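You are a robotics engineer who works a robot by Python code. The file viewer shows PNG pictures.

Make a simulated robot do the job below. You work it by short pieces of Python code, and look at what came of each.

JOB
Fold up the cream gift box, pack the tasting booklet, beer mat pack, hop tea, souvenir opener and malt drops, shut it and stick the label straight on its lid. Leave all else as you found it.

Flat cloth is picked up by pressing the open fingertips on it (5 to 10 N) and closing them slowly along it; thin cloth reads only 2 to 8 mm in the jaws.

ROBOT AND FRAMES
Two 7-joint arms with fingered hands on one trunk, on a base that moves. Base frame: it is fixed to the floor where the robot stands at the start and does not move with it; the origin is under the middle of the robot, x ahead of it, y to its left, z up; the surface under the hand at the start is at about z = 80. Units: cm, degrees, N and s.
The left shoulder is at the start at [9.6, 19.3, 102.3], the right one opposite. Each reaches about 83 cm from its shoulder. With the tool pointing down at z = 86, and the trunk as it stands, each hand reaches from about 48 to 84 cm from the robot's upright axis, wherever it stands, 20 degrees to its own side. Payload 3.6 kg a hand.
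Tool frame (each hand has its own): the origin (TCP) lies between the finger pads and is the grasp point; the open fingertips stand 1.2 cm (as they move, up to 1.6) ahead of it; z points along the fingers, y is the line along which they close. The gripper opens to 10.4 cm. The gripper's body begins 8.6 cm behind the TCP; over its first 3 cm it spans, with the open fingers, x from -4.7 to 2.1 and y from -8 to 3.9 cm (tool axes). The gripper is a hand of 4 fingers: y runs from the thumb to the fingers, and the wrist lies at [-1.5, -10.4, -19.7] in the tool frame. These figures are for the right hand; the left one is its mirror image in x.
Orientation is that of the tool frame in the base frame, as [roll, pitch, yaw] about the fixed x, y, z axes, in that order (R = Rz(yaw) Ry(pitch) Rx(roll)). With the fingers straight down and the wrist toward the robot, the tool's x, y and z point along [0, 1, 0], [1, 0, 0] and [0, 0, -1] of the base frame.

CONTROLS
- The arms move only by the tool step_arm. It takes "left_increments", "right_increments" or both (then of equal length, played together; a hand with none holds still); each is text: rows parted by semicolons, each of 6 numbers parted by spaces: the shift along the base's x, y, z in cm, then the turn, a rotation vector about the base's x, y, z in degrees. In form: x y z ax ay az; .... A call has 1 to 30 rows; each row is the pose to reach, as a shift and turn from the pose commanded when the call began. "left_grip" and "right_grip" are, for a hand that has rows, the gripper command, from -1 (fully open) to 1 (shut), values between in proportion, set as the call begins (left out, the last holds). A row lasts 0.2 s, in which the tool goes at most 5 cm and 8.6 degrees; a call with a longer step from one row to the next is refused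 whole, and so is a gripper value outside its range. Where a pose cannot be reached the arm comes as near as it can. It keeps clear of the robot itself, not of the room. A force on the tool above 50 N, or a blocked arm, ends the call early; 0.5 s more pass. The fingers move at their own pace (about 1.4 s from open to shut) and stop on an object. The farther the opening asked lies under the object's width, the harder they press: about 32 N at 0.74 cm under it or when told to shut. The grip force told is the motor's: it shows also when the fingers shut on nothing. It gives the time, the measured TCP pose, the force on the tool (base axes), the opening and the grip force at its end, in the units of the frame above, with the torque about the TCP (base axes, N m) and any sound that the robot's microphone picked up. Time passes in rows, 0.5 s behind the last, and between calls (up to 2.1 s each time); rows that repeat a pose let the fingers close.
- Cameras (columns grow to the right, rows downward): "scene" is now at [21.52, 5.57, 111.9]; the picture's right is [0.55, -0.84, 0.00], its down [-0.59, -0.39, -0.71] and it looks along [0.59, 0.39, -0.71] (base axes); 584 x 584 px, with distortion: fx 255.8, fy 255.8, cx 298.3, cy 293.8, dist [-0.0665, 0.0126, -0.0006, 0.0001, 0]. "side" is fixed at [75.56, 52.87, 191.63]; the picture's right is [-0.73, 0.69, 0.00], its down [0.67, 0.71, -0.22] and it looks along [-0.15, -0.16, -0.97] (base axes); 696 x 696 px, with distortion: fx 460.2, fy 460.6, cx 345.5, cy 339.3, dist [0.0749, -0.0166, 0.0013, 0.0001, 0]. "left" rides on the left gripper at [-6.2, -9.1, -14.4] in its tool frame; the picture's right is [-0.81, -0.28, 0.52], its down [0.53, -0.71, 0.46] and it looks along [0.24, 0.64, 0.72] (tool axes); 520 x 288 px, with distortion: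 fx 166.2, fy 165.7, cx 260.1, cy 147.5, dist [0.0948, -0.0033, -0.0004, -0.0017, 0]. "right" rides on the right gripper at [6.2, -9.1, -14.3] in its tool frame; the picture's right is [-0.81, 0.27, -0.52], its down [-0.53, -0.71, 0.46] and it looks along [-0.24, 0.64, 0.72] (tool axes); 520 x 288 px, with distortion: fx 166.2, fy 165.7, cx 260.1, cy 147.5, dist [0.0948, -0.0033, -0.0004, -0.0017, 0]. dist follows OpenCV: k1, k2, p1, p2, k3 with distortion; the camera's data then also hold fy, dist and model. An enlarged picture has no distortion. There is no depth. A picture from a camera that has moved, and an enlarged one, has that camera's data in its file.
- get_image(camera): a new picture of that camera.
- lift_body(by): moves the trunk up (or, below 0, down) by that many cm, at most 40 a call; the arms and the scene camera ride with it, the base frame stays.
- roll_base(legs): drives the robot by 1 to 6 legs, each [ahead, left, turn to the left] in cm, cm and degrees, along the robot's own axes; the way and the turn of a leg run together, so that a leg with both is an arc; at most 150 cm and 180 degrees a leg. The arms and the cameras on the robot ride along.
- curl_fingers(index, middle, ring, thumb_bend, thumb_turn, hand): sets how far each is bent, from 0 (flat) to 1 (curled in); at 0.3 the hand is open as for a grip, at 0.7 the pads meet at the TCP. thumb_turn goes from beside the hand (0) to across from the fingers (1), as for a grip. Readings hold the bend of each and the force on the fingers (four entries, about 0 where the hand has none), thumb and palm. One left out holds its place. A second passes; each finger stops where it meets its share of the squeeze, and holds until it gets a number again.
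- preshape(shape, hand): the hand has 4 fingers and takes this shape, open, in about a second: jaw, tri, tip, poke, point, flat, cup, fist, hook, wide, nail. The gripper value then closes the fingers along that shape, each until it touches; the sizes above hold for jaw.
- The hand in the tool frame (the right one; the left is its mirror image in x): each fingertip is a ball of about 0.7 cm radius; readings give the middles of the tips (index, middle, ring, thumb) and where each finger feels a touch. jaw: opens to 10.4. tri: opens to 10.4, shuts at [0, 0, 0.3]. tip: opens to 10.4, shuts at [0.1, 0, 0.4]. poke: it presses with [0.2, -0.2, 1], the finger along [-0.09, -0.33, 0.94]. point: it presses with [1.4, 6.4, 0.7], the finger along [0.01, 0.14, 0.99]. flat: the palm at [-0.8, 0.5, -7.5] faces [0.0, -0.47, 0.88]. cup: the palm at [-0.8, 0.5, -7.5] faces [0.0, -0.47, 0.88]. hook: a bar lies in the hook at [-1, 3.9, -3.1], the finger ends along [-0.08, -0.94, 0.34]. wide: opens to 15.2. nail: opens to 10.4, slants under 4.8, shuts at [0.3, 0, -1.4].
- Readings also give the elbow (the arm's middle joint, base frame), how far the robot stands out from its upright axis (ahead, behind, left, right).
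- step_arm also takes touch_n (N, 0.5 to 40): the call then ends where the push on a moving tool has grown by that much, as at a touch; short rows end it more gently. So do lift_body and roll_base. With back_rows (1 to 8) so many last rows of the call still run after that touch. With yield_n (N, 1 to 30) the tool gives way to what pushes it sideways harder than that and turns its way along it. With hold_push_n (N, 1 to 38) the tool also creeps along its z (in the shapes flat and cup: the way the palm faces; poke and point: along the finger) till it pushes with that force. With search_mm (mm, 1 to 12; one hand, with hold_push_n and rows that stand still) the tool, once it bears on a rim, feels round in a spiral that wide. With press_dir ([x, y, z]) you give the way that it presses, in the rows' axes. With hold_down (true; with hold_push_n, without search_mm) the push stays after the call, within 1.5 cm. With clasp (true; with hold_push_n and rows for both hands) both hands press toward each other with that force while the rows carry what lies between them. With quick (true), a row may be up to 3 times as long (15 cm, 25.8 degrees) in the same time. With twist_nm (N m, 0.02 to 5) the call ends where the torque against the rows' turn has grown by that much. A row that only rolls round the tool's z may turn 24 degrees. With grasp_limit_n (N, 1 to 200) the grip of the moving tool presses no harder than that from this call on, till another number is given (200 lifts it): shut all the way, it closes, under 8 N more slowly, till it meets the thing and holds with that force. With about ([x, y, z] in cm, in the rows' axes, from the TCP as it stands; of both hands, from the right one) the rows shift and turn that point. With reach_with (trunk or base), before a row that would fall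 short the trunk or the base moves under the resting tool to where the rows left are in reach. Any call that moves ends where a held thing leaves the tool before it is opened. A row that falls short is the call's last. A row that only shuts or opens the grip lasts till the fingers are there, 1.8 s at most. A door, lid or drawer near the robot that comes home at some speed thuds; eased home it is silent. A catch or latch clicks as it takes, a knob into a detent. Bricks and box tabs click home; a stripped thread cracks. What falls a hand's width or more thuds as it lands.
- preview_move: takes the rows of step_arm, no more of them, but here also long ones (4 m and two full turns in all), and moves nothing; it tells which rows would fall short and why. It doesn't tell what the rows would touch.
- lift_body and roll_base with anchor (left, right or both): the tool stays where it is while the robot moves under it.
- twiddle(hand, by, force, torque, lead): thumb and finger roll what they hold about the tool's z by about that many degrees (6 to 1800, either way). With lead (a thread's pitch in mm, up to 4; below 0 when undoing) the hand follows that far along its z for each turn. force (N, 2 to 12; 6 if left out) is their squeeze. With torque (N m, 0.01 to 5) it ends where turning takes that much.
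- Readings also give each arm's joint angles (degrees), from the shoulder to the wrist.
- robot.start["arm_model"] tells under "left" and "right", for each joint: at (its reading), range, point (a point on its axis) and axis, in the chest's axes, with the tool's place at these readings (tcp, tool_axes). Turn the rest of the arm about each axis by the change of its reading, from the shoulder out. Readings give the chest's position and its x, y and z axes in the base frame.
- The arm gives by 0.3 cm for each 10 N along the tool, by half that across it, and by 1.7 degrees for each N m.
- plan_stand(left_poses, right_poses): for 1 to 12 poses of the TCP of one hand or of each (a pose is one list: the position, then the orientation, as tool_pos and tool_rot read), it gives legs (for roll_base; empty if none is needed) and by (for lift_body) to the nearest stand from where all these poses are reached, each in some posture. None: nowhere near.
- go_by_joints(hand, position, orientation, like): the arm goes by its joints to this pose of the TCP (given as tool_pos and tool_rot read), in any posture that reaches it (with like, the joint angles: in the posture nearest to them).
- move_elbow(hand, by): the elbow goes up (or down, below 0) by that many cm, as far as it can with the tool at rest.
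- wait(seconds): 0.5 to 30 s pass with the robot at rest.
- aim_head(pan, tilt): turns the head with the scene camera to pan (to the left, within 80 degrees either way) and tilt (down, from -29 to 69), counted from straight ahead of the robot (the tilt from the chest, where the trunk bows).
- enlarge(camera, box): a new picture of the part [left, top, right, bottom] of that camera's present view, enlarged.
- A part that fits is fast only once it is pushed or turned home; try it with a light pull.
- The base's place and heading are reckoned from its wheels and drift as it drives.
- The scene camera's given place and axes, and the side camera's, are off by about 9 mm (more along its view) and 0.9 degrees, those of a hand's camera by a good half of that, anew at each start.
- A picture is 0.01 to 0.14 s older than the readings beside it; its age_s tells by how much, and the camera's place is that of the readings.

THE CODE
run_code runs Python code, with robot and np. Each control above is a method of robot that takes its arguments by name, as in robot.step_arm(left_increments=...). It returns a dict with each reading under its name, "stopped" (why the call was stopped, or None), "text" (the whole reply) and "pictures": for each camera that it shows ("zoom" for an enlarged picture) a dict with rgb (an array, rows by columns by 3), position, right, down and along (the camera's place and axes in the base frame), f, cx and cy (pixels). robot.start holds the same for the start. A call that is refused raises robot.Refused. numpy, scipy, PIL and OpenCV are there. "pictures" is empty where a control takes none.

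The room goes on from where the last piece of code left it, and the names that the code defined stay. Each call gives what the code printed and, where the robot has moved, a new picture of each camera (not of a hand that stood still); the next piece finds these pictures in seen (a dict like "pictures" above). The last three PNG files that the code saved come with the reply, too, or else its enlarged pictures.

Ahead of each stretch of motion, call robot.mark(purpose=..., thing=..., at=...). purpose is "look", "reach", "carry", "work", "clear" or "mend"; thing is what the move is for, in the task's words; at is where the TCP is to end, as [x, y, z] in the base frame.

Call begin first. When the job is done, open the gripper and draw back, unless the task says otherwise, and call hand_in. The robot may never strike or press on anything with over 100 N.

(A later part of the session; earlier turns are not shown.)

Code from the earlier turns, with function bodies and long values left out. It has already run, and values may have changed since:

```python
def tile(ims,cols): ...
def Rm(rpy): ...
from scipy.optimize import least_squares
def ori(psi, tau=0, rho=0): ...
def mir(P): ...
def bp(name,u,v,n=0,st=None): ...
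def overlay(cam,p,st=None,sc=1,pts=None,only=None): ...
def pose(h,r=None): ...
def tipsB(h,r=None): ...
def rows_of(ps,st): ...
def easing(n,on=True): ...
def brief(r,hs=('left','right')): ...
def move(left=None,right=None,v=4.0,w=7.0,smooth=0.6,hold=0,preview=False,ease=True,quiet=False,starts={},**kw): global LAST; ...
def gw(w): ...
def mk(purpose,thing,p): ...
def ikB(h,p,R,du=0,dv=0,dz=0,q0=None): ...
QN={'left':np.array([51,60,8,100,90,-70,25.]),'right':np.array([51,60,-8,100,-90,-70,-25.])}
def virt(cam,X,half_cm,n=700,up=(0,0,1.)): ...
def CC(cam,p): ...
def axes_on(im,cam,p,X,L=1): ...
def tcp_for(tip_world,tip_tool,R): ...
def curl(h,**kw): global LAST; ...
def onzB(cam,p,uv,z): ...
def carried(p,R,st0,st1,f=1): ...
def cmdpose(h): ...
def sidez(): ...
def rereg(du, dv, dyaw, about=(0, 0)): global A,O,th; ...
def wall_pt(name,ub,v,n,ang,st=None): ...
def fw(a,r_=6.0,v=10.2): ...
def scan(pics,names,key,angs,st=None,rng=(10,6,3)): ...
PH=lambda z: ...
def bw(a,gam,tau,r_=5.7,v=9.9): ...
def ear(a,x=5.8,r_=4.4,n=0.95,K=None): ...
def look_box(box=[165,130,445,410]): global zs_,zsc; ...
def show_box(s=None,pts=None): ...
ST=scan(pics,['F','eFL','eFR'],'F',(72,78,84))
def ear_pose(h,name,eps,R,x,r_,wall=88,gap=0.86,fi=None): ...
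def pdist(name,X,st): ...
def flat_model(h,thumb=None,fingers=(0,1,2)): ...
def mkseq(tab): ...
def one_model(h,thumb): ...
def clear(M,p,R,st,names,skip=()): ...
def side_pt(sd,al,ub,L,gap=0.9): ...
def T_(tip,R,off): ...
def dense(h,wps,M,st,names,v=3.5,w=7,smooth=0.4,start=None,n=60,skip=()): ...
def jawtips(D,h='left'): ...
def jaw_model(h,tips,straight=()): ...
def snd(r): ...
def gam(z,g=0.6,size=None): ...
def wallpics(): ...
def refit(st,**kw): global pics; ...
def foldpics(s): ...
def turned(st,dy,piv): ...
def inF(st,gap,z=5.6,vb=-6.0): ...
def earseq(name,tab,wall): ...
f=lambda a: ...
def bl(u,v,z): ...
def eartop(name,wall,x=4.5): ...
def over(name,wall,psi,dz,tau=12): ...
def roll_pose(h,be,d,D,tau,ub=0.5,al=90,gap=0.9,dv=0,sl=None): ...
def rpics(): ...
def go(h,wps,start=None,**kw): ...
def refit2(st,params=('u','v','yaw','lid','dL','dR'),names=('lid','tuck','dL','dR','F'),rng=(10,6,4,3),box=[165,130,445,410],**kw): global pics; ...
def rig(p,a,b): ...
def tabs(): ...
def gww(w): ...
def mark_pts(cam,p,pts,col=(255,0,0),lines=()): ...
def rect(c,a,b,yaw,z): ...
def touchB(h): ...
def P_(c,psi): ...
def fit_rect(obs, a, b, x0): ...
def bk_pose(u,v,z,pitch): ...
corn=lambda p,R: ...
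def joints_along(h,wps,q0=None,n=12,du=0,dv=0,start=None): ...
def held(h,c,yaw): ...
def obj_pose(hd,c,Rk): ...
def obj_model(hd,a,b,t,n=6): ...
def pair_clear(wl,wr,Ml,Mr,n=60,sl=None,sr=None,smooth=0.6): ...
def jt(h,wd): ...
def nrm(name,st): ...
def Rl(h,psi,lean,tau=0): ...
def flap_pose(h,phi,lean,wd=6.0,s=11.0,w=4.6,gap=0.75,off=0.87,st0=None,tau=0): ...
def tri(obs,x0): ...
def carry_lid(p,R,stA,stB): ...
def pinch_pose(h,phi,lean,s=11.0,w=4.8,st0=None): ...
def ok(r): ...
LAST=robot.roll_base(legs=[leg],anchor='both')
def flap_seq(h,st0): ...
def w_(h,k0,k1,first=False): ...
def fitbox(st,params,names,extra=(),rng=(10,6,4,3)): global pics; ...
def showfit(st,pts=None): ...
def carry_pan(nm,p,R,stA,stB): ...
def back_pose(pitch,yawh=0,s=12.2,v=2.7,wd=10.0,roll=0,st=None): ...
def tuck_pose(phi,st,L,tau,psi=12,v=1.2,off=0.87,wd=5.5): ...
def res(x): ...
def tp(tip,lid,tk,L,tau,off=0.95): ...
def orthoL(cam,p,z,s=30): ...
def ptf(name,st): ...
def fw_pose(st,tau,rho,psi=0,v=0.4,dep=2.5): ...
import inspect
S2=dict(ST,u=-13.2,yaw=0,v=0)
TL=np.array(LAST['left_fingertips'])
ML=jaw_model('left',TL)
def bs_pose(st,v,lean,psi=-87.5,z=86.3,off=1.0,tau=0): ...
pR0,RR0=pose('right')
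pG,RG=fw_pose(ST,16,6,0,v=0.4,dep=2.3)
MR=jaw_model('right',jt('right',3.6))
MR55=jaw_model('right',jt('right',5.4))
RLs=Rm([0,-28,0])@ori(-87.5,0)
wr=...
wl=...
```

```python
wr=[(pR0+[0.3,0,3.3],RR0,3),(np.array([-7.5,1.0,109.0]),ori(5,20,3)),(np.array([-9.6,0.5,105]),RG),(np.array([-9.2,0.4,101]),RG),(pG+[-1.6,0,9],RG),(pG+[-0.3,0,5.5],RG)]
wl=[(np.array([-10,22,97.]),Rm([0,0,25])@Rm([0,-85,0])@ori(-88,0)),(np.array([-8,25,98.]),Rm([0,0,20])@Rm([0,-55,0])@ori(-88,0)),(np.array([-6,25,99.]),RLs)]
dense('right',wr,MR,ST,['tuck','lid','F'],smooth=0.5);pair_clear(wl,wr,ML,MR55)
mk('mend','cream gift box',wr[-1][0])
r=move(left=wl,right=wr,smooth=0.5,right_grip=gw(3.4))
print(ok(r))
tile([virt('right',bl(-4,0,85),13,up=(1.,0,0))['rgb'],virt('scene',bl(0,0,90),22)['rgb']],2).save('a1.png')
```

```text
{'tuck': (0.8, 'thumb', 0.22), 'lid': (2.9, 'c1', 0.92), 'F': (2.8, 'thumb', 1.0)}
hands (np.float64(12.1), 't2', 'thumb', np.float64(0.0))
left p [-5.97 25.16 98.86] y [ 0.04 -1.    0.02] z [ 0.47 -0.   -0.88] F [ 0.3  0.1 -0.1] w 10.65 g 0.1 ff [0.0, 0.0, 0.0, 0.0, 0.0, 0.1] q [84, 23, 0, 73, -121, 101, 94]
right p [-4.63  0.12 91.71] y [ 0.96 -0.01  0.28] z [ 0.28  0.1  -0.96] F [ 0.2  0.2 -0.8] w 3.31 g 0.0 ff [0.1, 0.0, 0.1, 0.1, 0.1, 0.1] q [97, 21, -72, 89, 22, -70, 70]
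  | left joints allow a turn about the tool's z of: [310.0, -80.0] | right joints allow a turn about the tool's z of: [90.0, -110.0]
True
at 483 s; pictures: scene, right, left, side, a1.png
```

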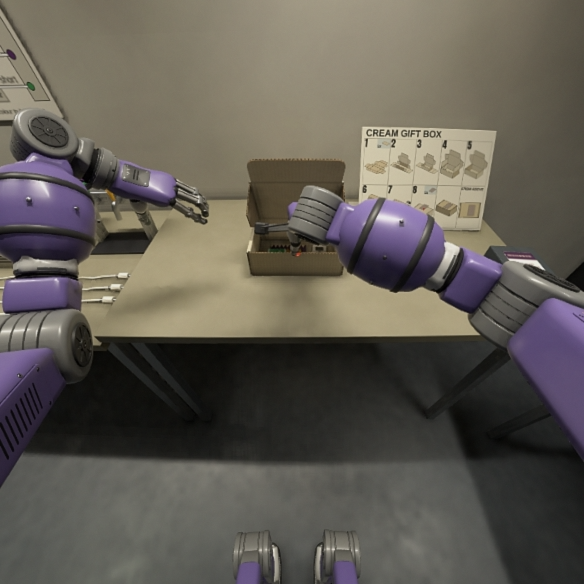

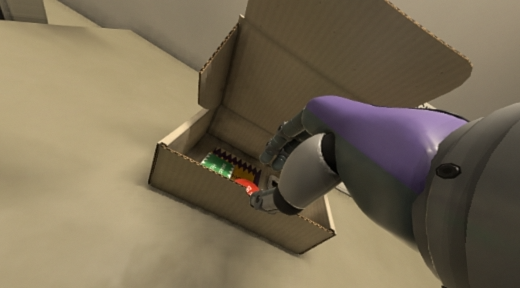

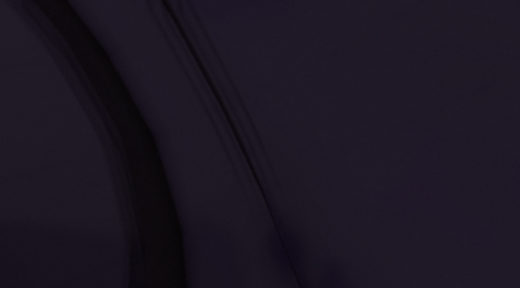

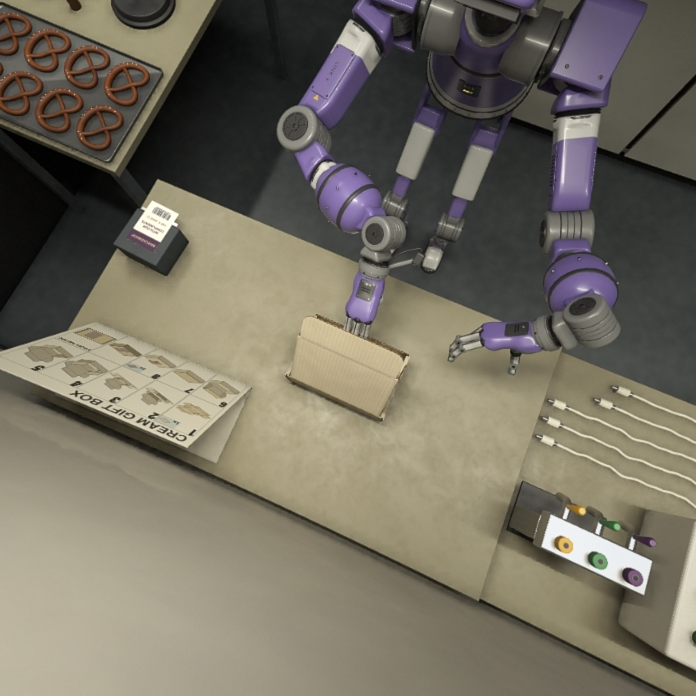

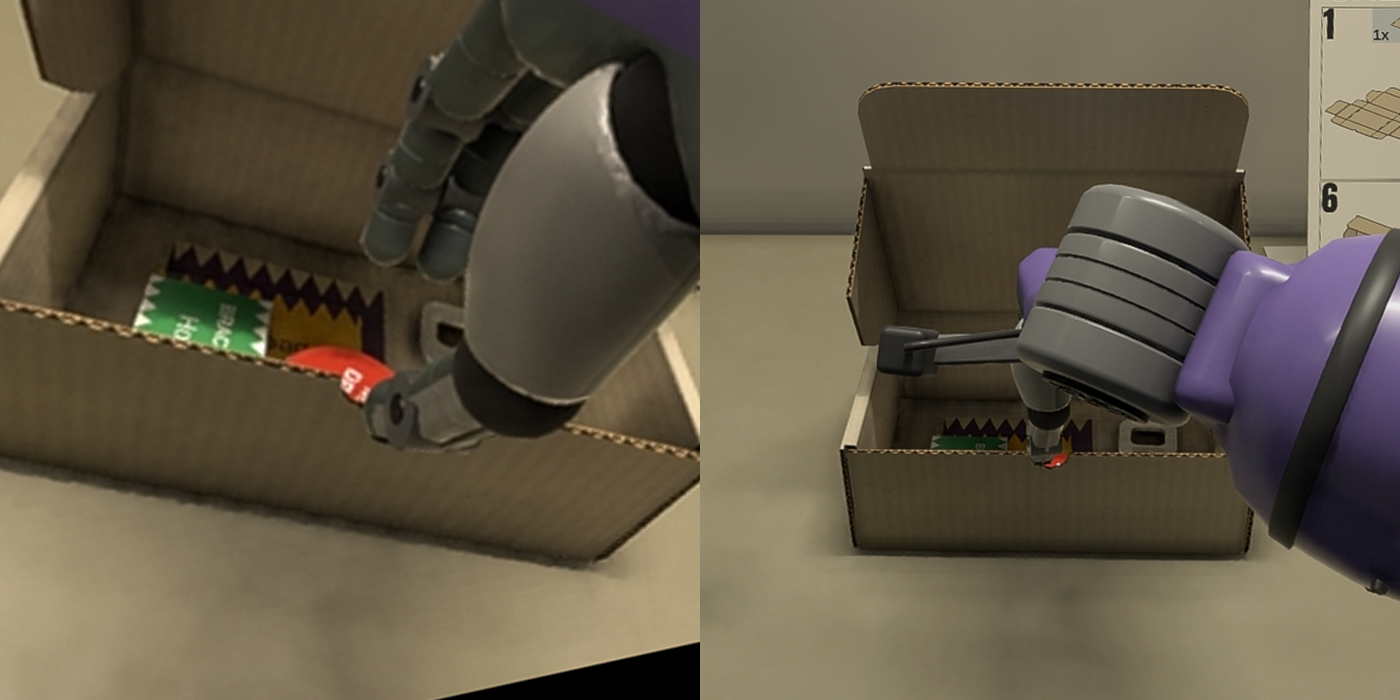

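```python
S=fitbox(dict(ST,lid=35),['u','v','yaw','lid','tuck','dL','dR'],['F','lid','tuck','dL','dR'],extra=['right'])
print(S)
S3=S if isinstance(S,dict) else S[0]
showfit(S3)
a=virt('right',bl(-4,0,84),5,up=(1.,0,0));b=virt('scene',bl(-4,0,85),6)
tile([a['rgb'],b['rgb']],2).save('a2.png')
```

```text
{'u': 3.82, 'v': -0.33, 'yaw': -1.15, 'lid': 32.92, 'tuck': 2.5, 'dL': 85.36, 'dR': 74.98} n 183 inl 146
{'u': np.float64(3.8191839830502747), 'v': np.float64(-0.32998952050886693), 'yaw': np.float64(-1.1490956241975951), 'F': 88.7, 'tilt': 0, 'K': 87, 'eKL': 90, 'lid': np.float64(32.92411157144085), 'dL': np.float64(85.36425277873471), 'eFL': 90, 'oL': 90, 'sL': 85, 'iL': 95, 'eFR': 90, 'eKR': 90, 'oR': 90, 'sR': 85, 'iR': 95, 'dR': np.float64(74.98493388196636), 'tuck': np.float64(2.5022690335848434), 'tip': 0}
at 483 s; pictures: a1.png, a2.png
```

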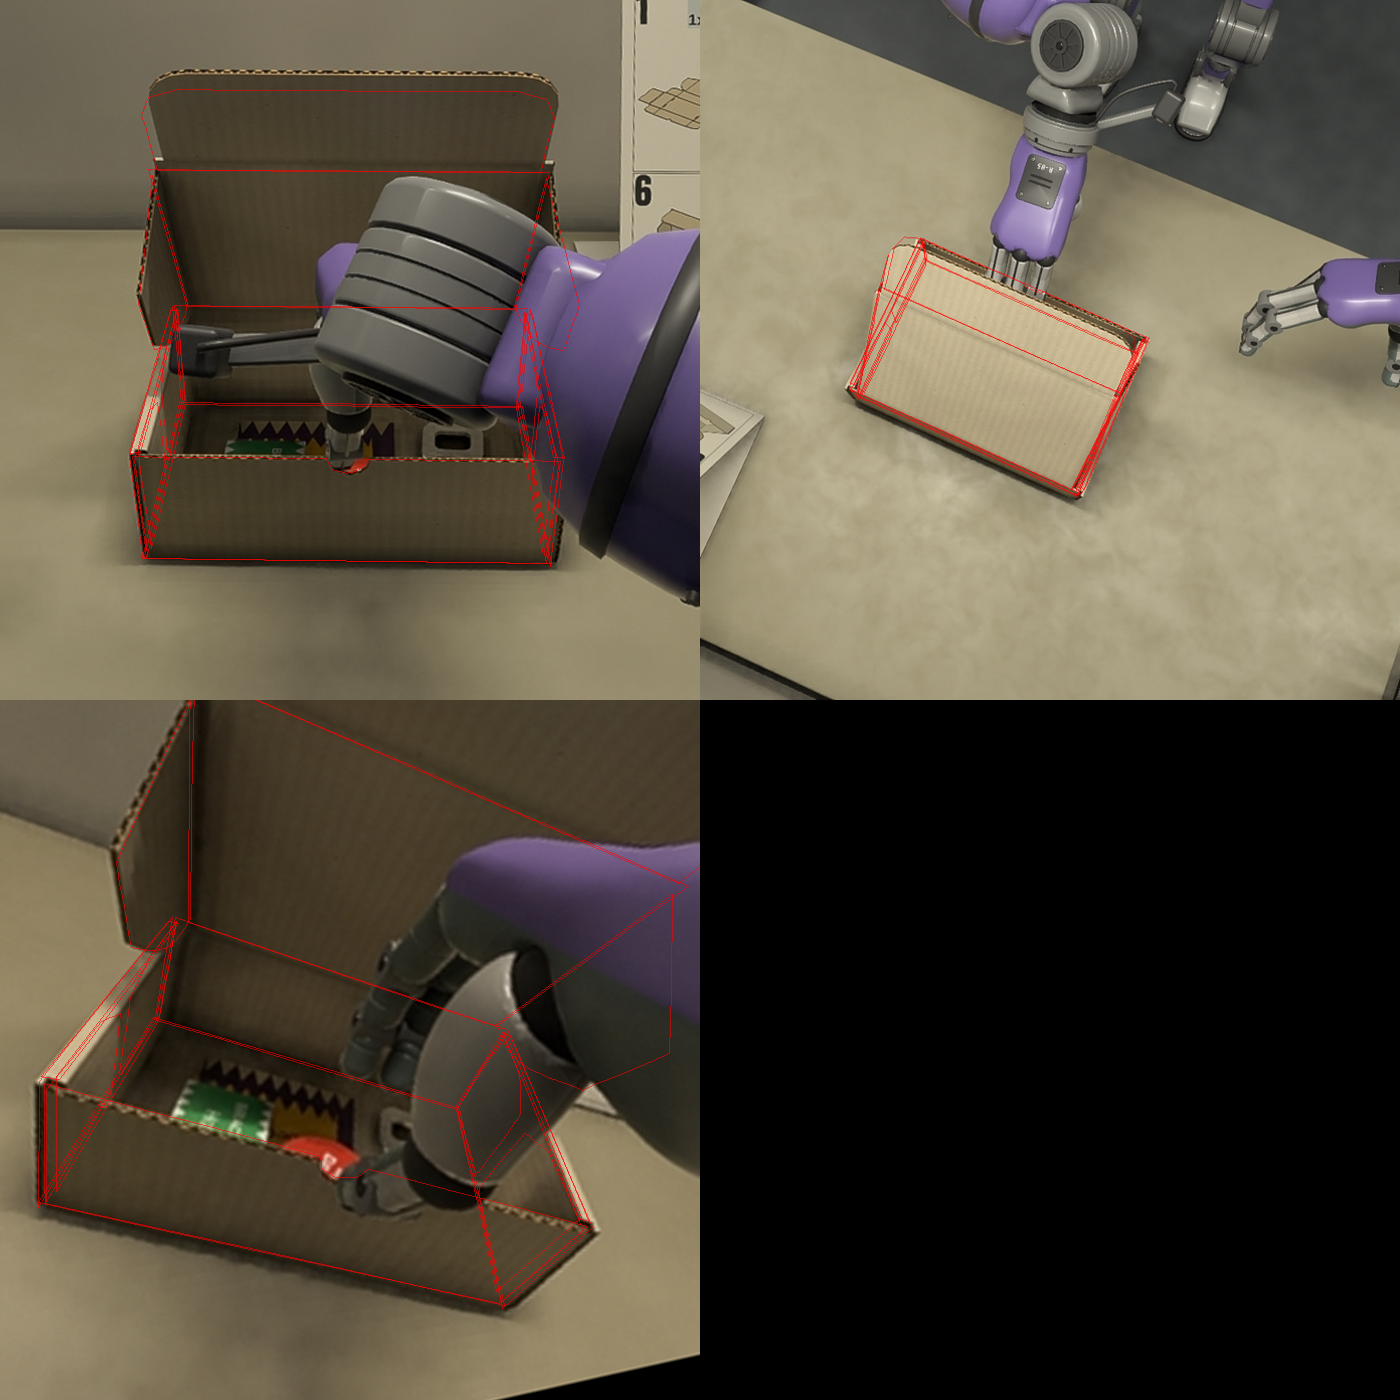

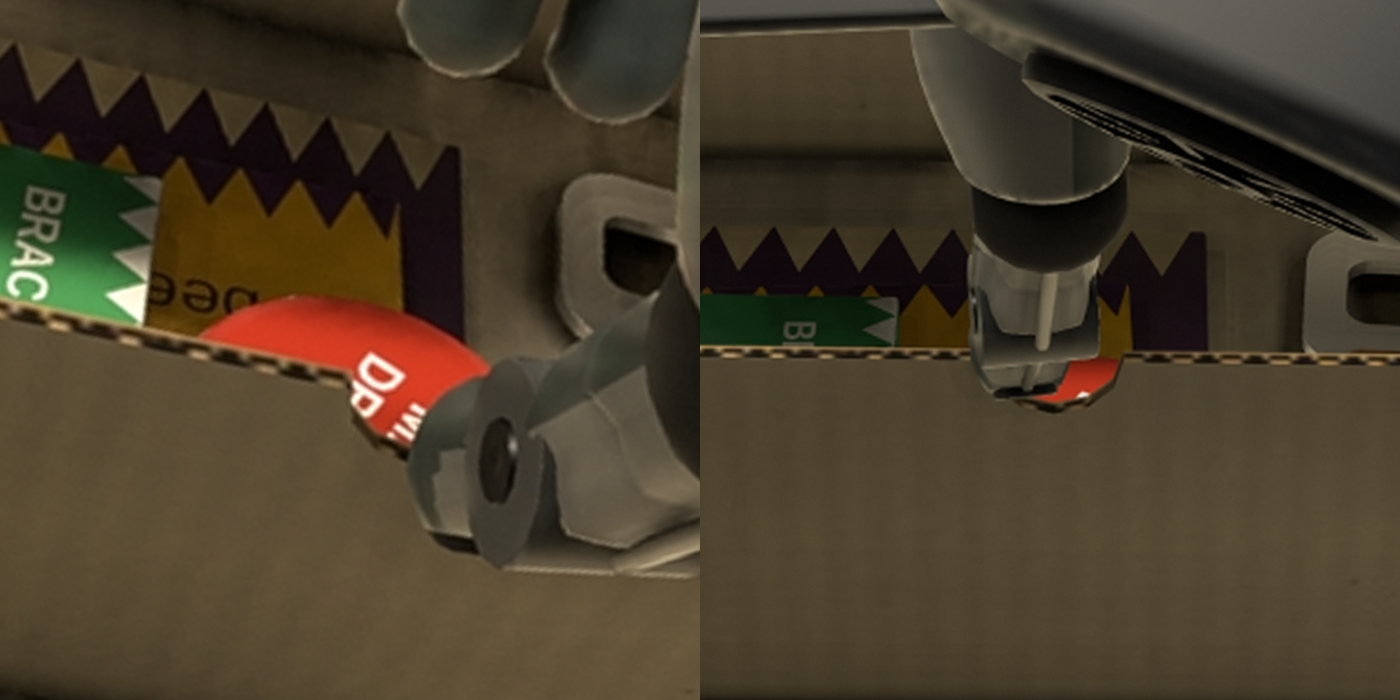

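```python
ST.update(u=3.85,v=-0.33,yaw=-0.9,lid=30.5,tuck=0,dL=85,dR=85)
X,e=tri([('right',a,np.array([160,178])),('scene',b,np.array([197,298]))],np.array([2,3,83.]));print('tea corner',X,e)
rim=np.array([(205,335),(250,308),(300,296),(360,303),(430,330),(490,375)],float)
def res(x):
    cv,z,rr=x;cu=ST['u']-7.7+rr
    P=np.array([onzB('right',a,uv,z) for uv in rim]).reshape(-1,3)
    return np.hypot(P[:,0]-cu,P[:,1]-cv)-rr
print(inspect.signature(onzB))
try:
    so=least_squares(res,[0,84,2.2]);print(so.x,so.fun)
except Exception as ex: print(ex)
TL=np.array(LAST['left_fingertips']);ML=jaw_model('left',TL)
def guard(st,gap,lean=42,v=6.5,psi=-87.5):
    R=Rm([0,0,st['yaw']])@Rm([0,-lean,0])@ori(psi,0)
    E=bp('tuck',38.3,v,-0.15,st)
    return E+R@np.array([0.8+gap,0,1.8])-R@TL[0],R
seqS=[dict(ST,lid=30.5)]
for k,(aa,uu,ll) in enumerate([(0,3.85,34),(8,0.2,37),(16,-3.6,38),(24,-7.8,38),(31,-11,38),(36,-13.2,38)]):
    seqS.append(dict(ST,tip=-aa,u=uu,lid=ll))
for s in seqS:
    aa=-s['tip'];pl_,Rl_=guard(s,0);pr_,Rr_=fw_pose(s,16-aa*0.9,6,0,v=0.4,dep=2.3)
    ql,e,mg,_=ikB('left',pl_,Rl_,0,0,0,np.array(LAST['left_joint angles'],float));qr,e2,mg2,_=ikB('right',pr_,Rr_,0,0,0,np.array(LAST['right_joint angles'],float))
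    X=ML[0][:,:3]@Rl_.T+pl_;Y=MR[0][:,:3]@Rr_.T+pr_;D=np.linalg.norm(X[:,None]-Y[None],axis=2)-ML[0][:,3][:,None]-MR[0][:,3][None]
    print(aa,np.round(pl_,1),np.round(ql).astype(int).tolist(),round(float(e),2),'|',np.round(pr_,1),np.round(qr).astype(int).tolist(),round(float(e2),2),'hands',round(D.min(),1))
    print('    ',clear(ML,pl_,Rl_,s,['tuck','lid']),clear(MR,pr_,Rr_,s,['tuck','lid']))
```

```text
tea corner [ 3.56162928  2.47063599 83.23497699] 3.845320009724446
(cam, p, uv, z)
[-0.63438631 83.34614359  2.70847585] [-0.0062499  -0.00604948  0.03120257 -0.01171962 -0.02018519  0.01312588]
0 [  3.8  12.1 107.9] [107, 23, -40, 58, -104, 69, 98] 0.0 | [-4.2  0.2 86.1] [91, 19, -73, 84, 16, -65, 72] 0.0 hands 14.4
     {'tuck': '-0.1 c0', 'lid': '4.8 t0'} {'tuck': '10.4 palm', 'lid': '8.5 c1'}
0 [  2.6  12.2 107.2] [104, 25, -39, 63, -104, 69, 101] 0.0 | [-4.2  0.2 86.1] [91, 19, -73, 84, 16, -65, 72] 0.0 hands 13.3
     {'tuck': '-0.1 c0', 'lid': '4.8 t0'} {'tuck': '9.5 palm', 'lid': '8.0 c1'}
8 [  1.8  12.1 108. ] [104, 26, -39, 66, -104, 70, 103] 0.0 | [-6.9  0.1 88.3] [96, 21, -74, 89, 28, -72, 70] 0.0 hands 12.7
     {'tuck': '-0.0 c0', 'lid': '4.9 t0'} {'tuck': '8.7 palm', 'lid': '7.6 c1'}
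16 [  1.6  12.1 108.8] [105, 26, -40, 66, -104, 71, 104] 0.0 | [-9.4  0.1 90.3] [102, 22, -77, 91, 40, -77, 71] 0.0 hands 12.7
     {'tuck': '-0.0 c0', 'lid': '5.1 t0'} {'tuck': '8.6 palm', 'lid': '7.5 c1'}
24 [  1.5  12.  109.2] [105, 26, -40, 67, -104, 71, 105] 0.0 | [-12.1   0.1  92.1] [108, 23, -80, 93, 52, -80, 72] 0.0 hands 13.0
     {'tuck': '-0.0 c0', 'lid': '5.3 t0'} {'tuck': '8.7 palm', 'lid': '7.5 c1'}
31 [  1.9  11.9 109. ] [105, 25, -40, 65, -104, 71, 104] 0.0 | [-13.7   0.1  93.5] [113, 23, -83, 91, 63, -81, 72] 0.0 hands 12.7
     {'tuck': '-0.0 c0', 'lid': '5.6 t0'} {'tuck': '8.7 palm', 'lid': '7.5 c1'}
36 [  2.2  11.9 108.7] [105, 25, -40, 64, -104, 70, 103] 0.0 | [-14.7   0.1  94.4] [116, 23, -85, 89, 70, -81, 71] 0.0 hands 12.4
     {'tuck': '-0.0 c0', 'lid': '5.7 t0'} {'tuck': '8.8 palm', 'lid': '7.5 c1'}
at 483 s; pictures: none, as the robot has not moved
```

```python
pG,RG=fw_pose(ST,16,6,0,v=0.45,dep=2.6)
pP,RP=guard(ST,1.0)
wl=[(pP+[0.3,7,-0.8],RP),(pP,RP,3)]
dense('left',wl,ML,ST,['tuck','lid','dL'],smooth=0.5)
pv=move(left=wl,right=[(pG,RG)],preview=True,smooth=0.5)
if 'every row is in reach' in pv['text']:
    mk('reach','cream gift box',pG)
    r=move(left=wl,right=[(pG,RG)],smooth=0.5)
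    if ok(r):
        r=robot.step_arm(right_increments='0 0 0 0 0 0',right_grip=1,grasp_limit_n=8);LAST=r;brief(r)
        print(r['right_fingertips'])
```

```text
{'tuck': (0.8, 'c0', 0.85), 'lid': (4.8, 't0', 0.56), 'dL': (5.4, 't0', 0.54)}
8 rows: every row is in reach
left fingertips at the last pose, as now bent (base frame): [[59.5, 47.8, 108.2], [60.7, 48.2, 109.3], [61.6, 48.6, 110.8], [54.6, 58.9, 108.5]]
right fingertips at the last pose, as now bent (base frame): [[56.1, 40.4, 86.1], [56.8, 38.9, 86.0], [57.5, 37.3, 86.1], [52.0, 38.1, 84.8]]
left p [  4.49  12.2  108.72] y [ 0.02 -1.    0.03] z [ 0.67 -0.   -0.74] F [-0.3  0.   0.1] w 10.71 g 0.1 ff [0.0, 0.0, 0.0, 0.0, 0.0, 0.0] q [103, 10, -14, 53, -127, 81, 91]
right p [-3.91e+00 -1.00e-02  8.59e+01] y [ 0.96 -0.02  0.27] z [ 0.27  0.1  -0.96] F [ 0.   0.  -0.2] w 3.31 g 0.1 ff [0.0, 0.1, 0.1, 0.1, 0.0, 0.1] q [92, 19, -75, 83, 17, -64, 73]
  | left joints allow a turn about the tool's z of: [20.0, -60.0] | right joints allow a turn about the tool's z of: [90.0, -50.0]
left p [  4.5   12.22 108.71] y [ 0.02 -1.    0.03] z [ 0.67 -0.01 -0.74] F [-0.9  0.5 -0.1] w 10.71 g 0.0 ff [0.0, 0.0, 0.1, 0.0, 0.0, 0.1] q [103, 10, -14, 53, -127, 81, 91]
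right p [-3.890e+00 -2.000e-02  8.588e+01] y [ 0.96 -0.02  0.27] z [ 0.27  0.1  -0.96] F [ 0.6 -0.6 -0.1] w 0.0 g 8.1 ff [5.2, 1.7, 0.5, 0.1, 6.6, 0.1] q [92, 19, -75, 83, 17, -64, 73]
  | left_mean force: [-0.13, 0.04, -0.02] | right_mean force: [0.28, 0.0, 0.21] | right_touch: [[0.63, 0.17, 0.41], [-1.07, 0.07, 0.15], [-2.74, 0.23, -0.09], [-0.02, -0.22, 0.33]] | right joints allow a turn about the tool's z of: [90.0, -50.0]
[[0.58, 0.58, 0.59], [-1.09, 0.72, 0.44], [-2.87, 0.81, 0.03], [0.03, -0.67, 0.24]]
at 486 s; pictures: scene, right, left, side
```

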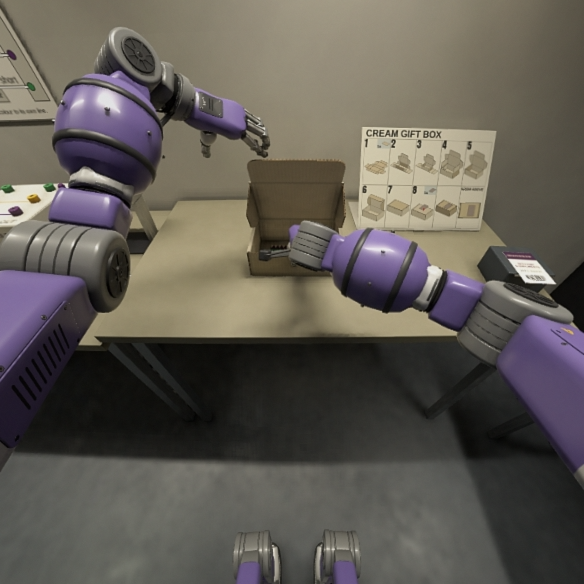

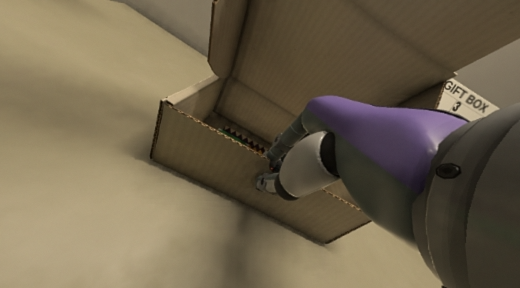

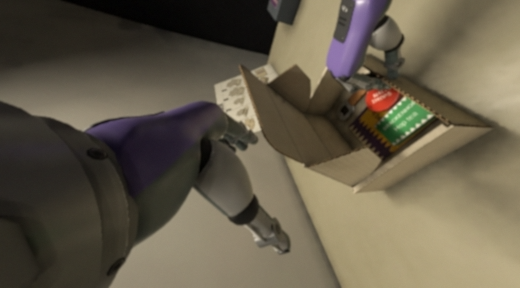

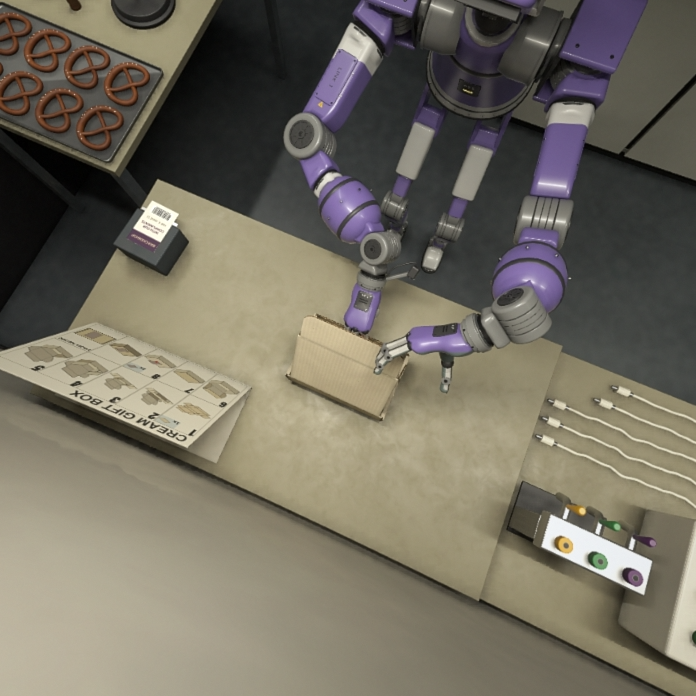

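```python
S=fitbox(dict(ST),['u','v','yaw','lid','tuck'],['F','lid','tuck','dL','oL'],extra=['left'])
print({k:round(float(S[k]),2) for k in('u','v','yaw','lid','tuck')});showfit(S,pts=tipsB('left'))
def play(L=None,R=None,starts={},**kw):
    global LAST
    a={}
    if L is not None: a['left_increments']=rows_of(L,starts.get('left') or pose('left'))
    if R is not None: a['right_increments']=rows_of(R,starts.get('right') or pose('right'))
    if kw.pop('preview',False):
        r=robot.preview_move(**a);print(r['text'][:400]);return r
    r=robot.step_arm(**a,**kw);LAST=r;brief(r);return r
```

```text
{'u': 3.88, 'v': -0.29, 'yaw': -1.75, 'lid': 31.79, 'tuck': -1.56} n 197 inl 141
{'u': 3.88, 'v': -0.29, 'yaw': -1.75, 'lid': 31.79, 'tuck': -1.56}
at 486 s; pictures: a1.png
```

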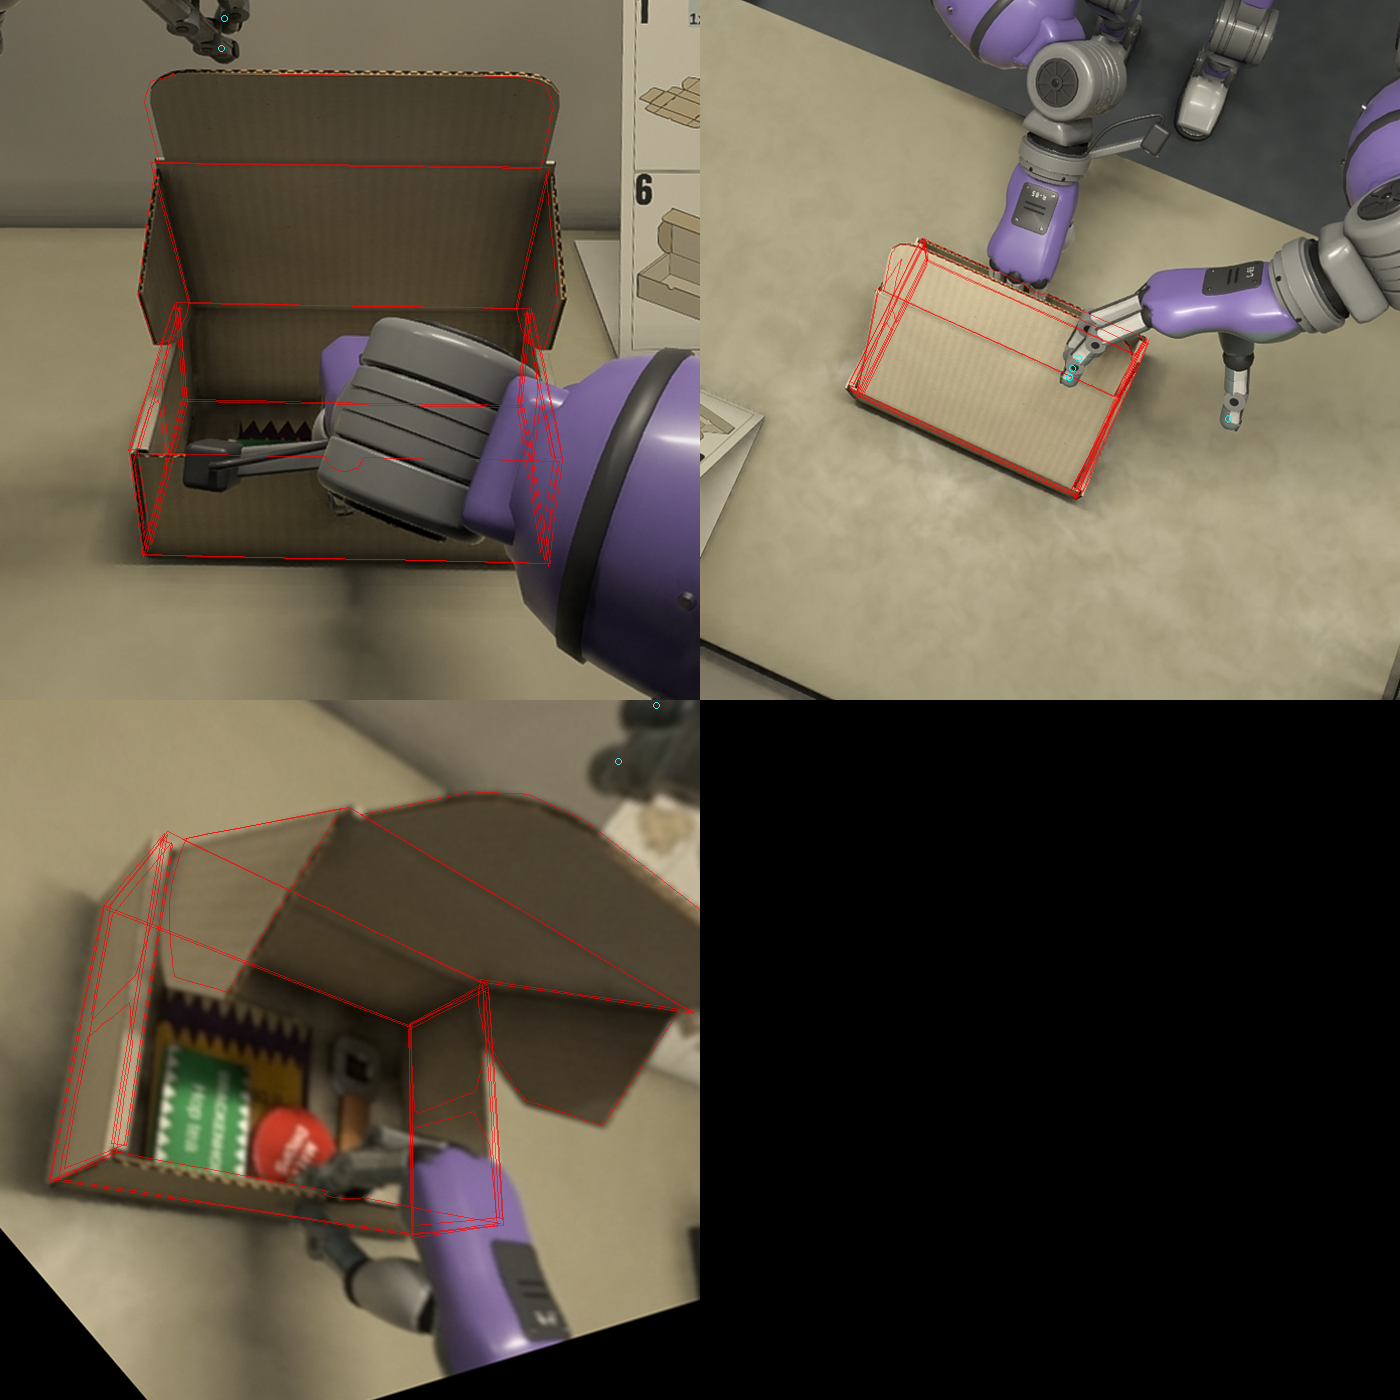

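```python
ST.update(u=3.87,v=-0.3,yaw=-1.2,lid=31.5)
def guard(st,gap,lean=42,v=6.5,psi=-87.5,ov=2.4):
    R=Rm([0,0,st['yaw']])@Rm([0,-lean,0])@ori(psi,0)
    E=bp('tuck',38.3,v,-0.15,st)
    return E+R@np.array([0.8+gap,0,ov])-R@TL[0],R
def tilt_state(s,amax=34):
    # s 0..1
    aa=amax*s;uu=3.87+(-13.0-3.87)*s
    return dict(ST,tip=-aa,u=uu,lid=31.5+6.5*min(1,s/0.25),yaw=-1.2+1.2*s)
def both_at(st,gap=0):
    aa=-st['tip'];return guard(st,gap),fw_pose(st,16-aa*0.9,6,0,v=0.42,dep=2.6)
ss=list(easing(15))+[1,1]
LL=[];RRr=[]
for s_ in ss:
    st=tilt_state(s_);l,r_=both_at(st,gap=max(0,0.6*(1-s_/0.15)));LL.append(l);RRr.append(r_)
print(np.round([l[0] for l in LL[::3]],1),np.round([l[0] for l in RRr[::3]],1))
pv=play(LL,RRr,preview=True)
if 'every row is in reach' in pv['text']:
    mk('mend','cream gift box',RRr[-1][0])
    r=play(LL,RRr)
    STt=tilt_state(1)
    tile([virt('left',bp('base',0,0,2,STt),14,up=(1.,0,0))['rgb'],overlay('scene',virt('scene',bp('base',0,0,8,STt),22),STt)],2).save('a1.png')
```

```text
[[  3.9  12.2 107.6]
 [  1.5  12.1 107.5]
 [  1.5  12.1 108.3]
 [  1.5  12.1 108.7]
 [  1.6  12.1 108.6]
 [  1.6  12.2 108.4]] [[ -4.7   0.2  86.2]
 [ -7.4   0.2  88.1]
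 [ -9.9   0.1  90. ]
 [-12.1   0.1  91.6]
 [-14.2   0.1  93.1]
 [-15.2   0.1  93.8]]
every row is in reach
left fingertips at the last pose, as now bent (base frame): [[57.0, 46.7, 107.9], [58.2, 47.1, 109.0], [59.1, 47.5, 110.5], [52.0, 57.7, 108.1]]
right fingertips at the last pose, as now bent (base frame): [[44.0, 35.3, 93.2], [44.7, 33.8, 93.1], [45.5, 32.2, 93.2], [43.1, 34.2, 93.6]]
left p [  1.62  11.88 108.39] y [ 0.03 -1.    0.03] z [ 0.67 -0.   -0.74] F [-0.  -0.1  0.8] w 10.74 g 0.0 ff [0.3, 0.0, 0.0, 0.0, 0.1, 0.1] q [98, 15, -18, 67, -122, 82, 100]
right p [-15.38   0.11  93.68] y [ 0.97 -0.   -0.25] z [-0.25  0.1  -0.96] F [ 0.2 -0.5 -2.2] w 0.0 g 7.7 ff [5.6, 1.3, 1.3, 0.0, 7.2, 0.1] q [101, 20, -65, 93, 54, -94, 65]
  | left_mean force: [0.52, -0.55, 0.3] | right_mean force: [0.22, 0.09, -2.24] | right_touch: [[0.62, 0.11, 0.28], [-1.03, 0.06, 0.21], [-2.69, 0.19, -0.21], [0.06, -0.31, 0.4]] | left joints allow a turn about the tool's z of: [50.0, -60.0] | right joints allow a turn about the tool's z of: [90.0, -120.0]
at 490 s; pictures: scene, right, left, side, a1.png
```

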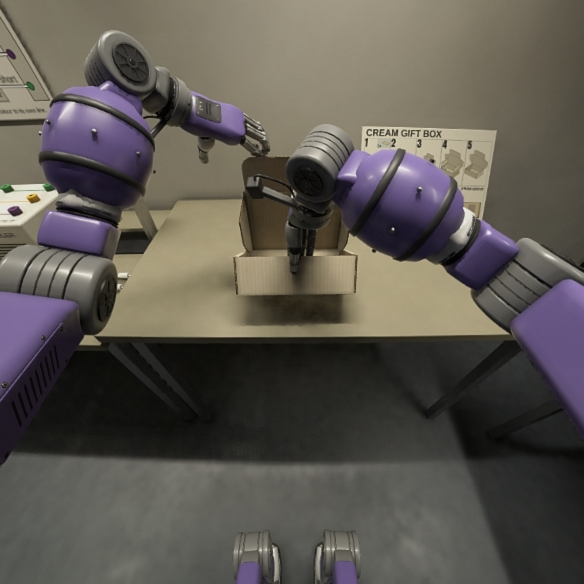

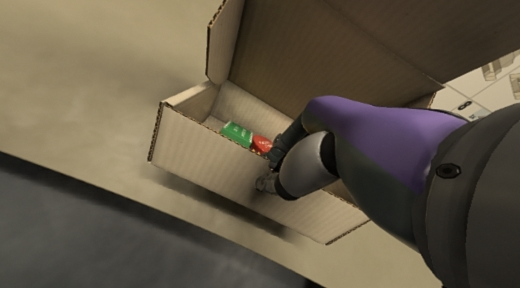

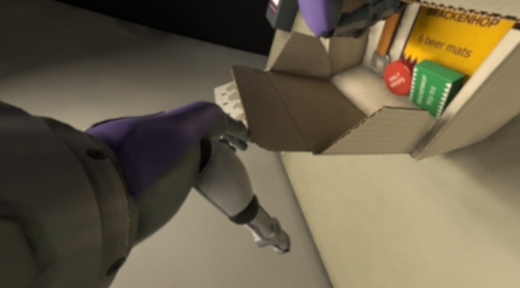

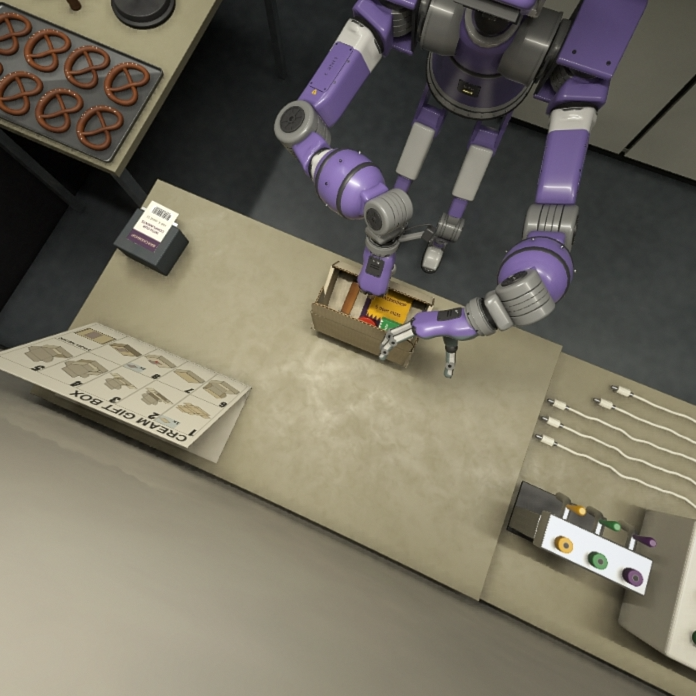

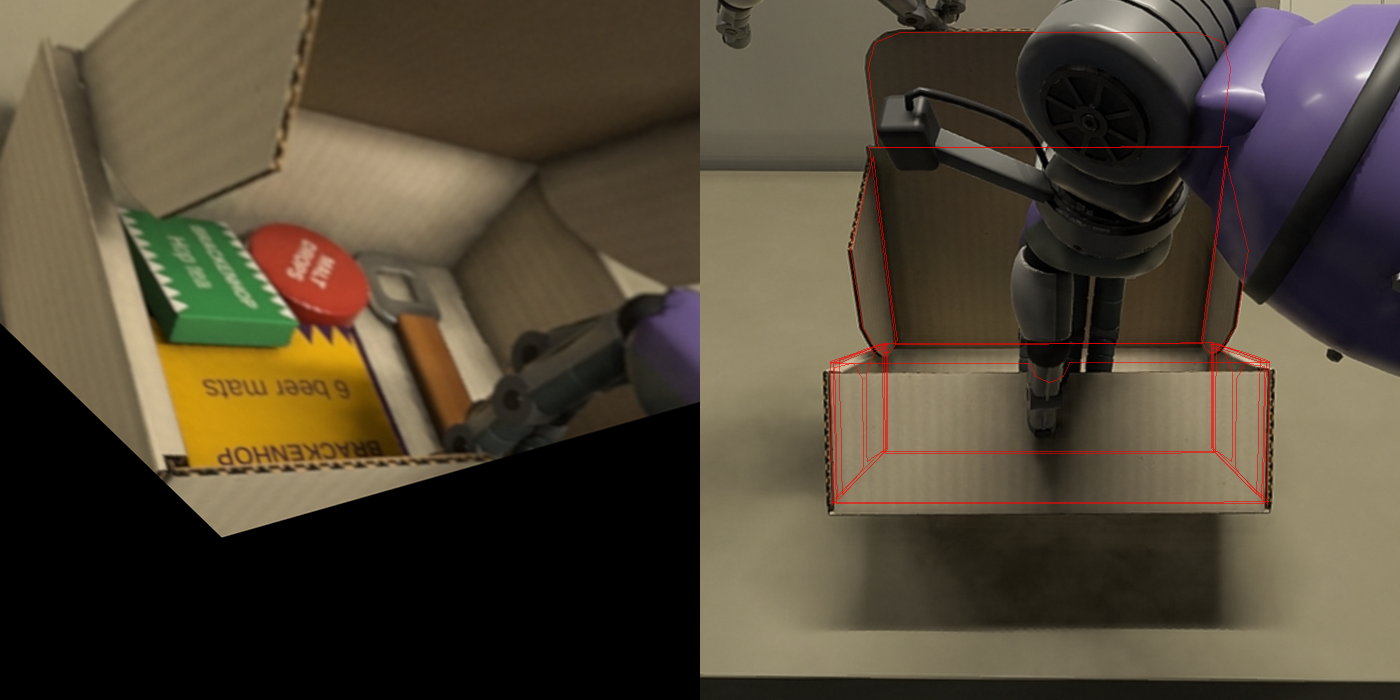

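```python
S=fitbox(dict(STt,tip=-32),['u','v','yaw','tip','lid','tuck'],['F','lid','tuck','dL','oL'],extra=['left','right'])
showfit(S)
a=virt('side',bp('base',0,0,1,S),14,up=(1.,0,0));b=virt('left',bp('base',0,3,1,S),10,up=(1.,0,0))
tile([gam(a) if False else a['rgb'],b['rgb']],2).save('a2.png')
```

```text
{'u': -13.82, 'v': -0.25, 'yaw': 0.56, 'tip': -34.02, 'lid': 36.45, 'tuck': 2.53} n 187 inl 137
at 490 s; pictures: a1.png, a2.png
```

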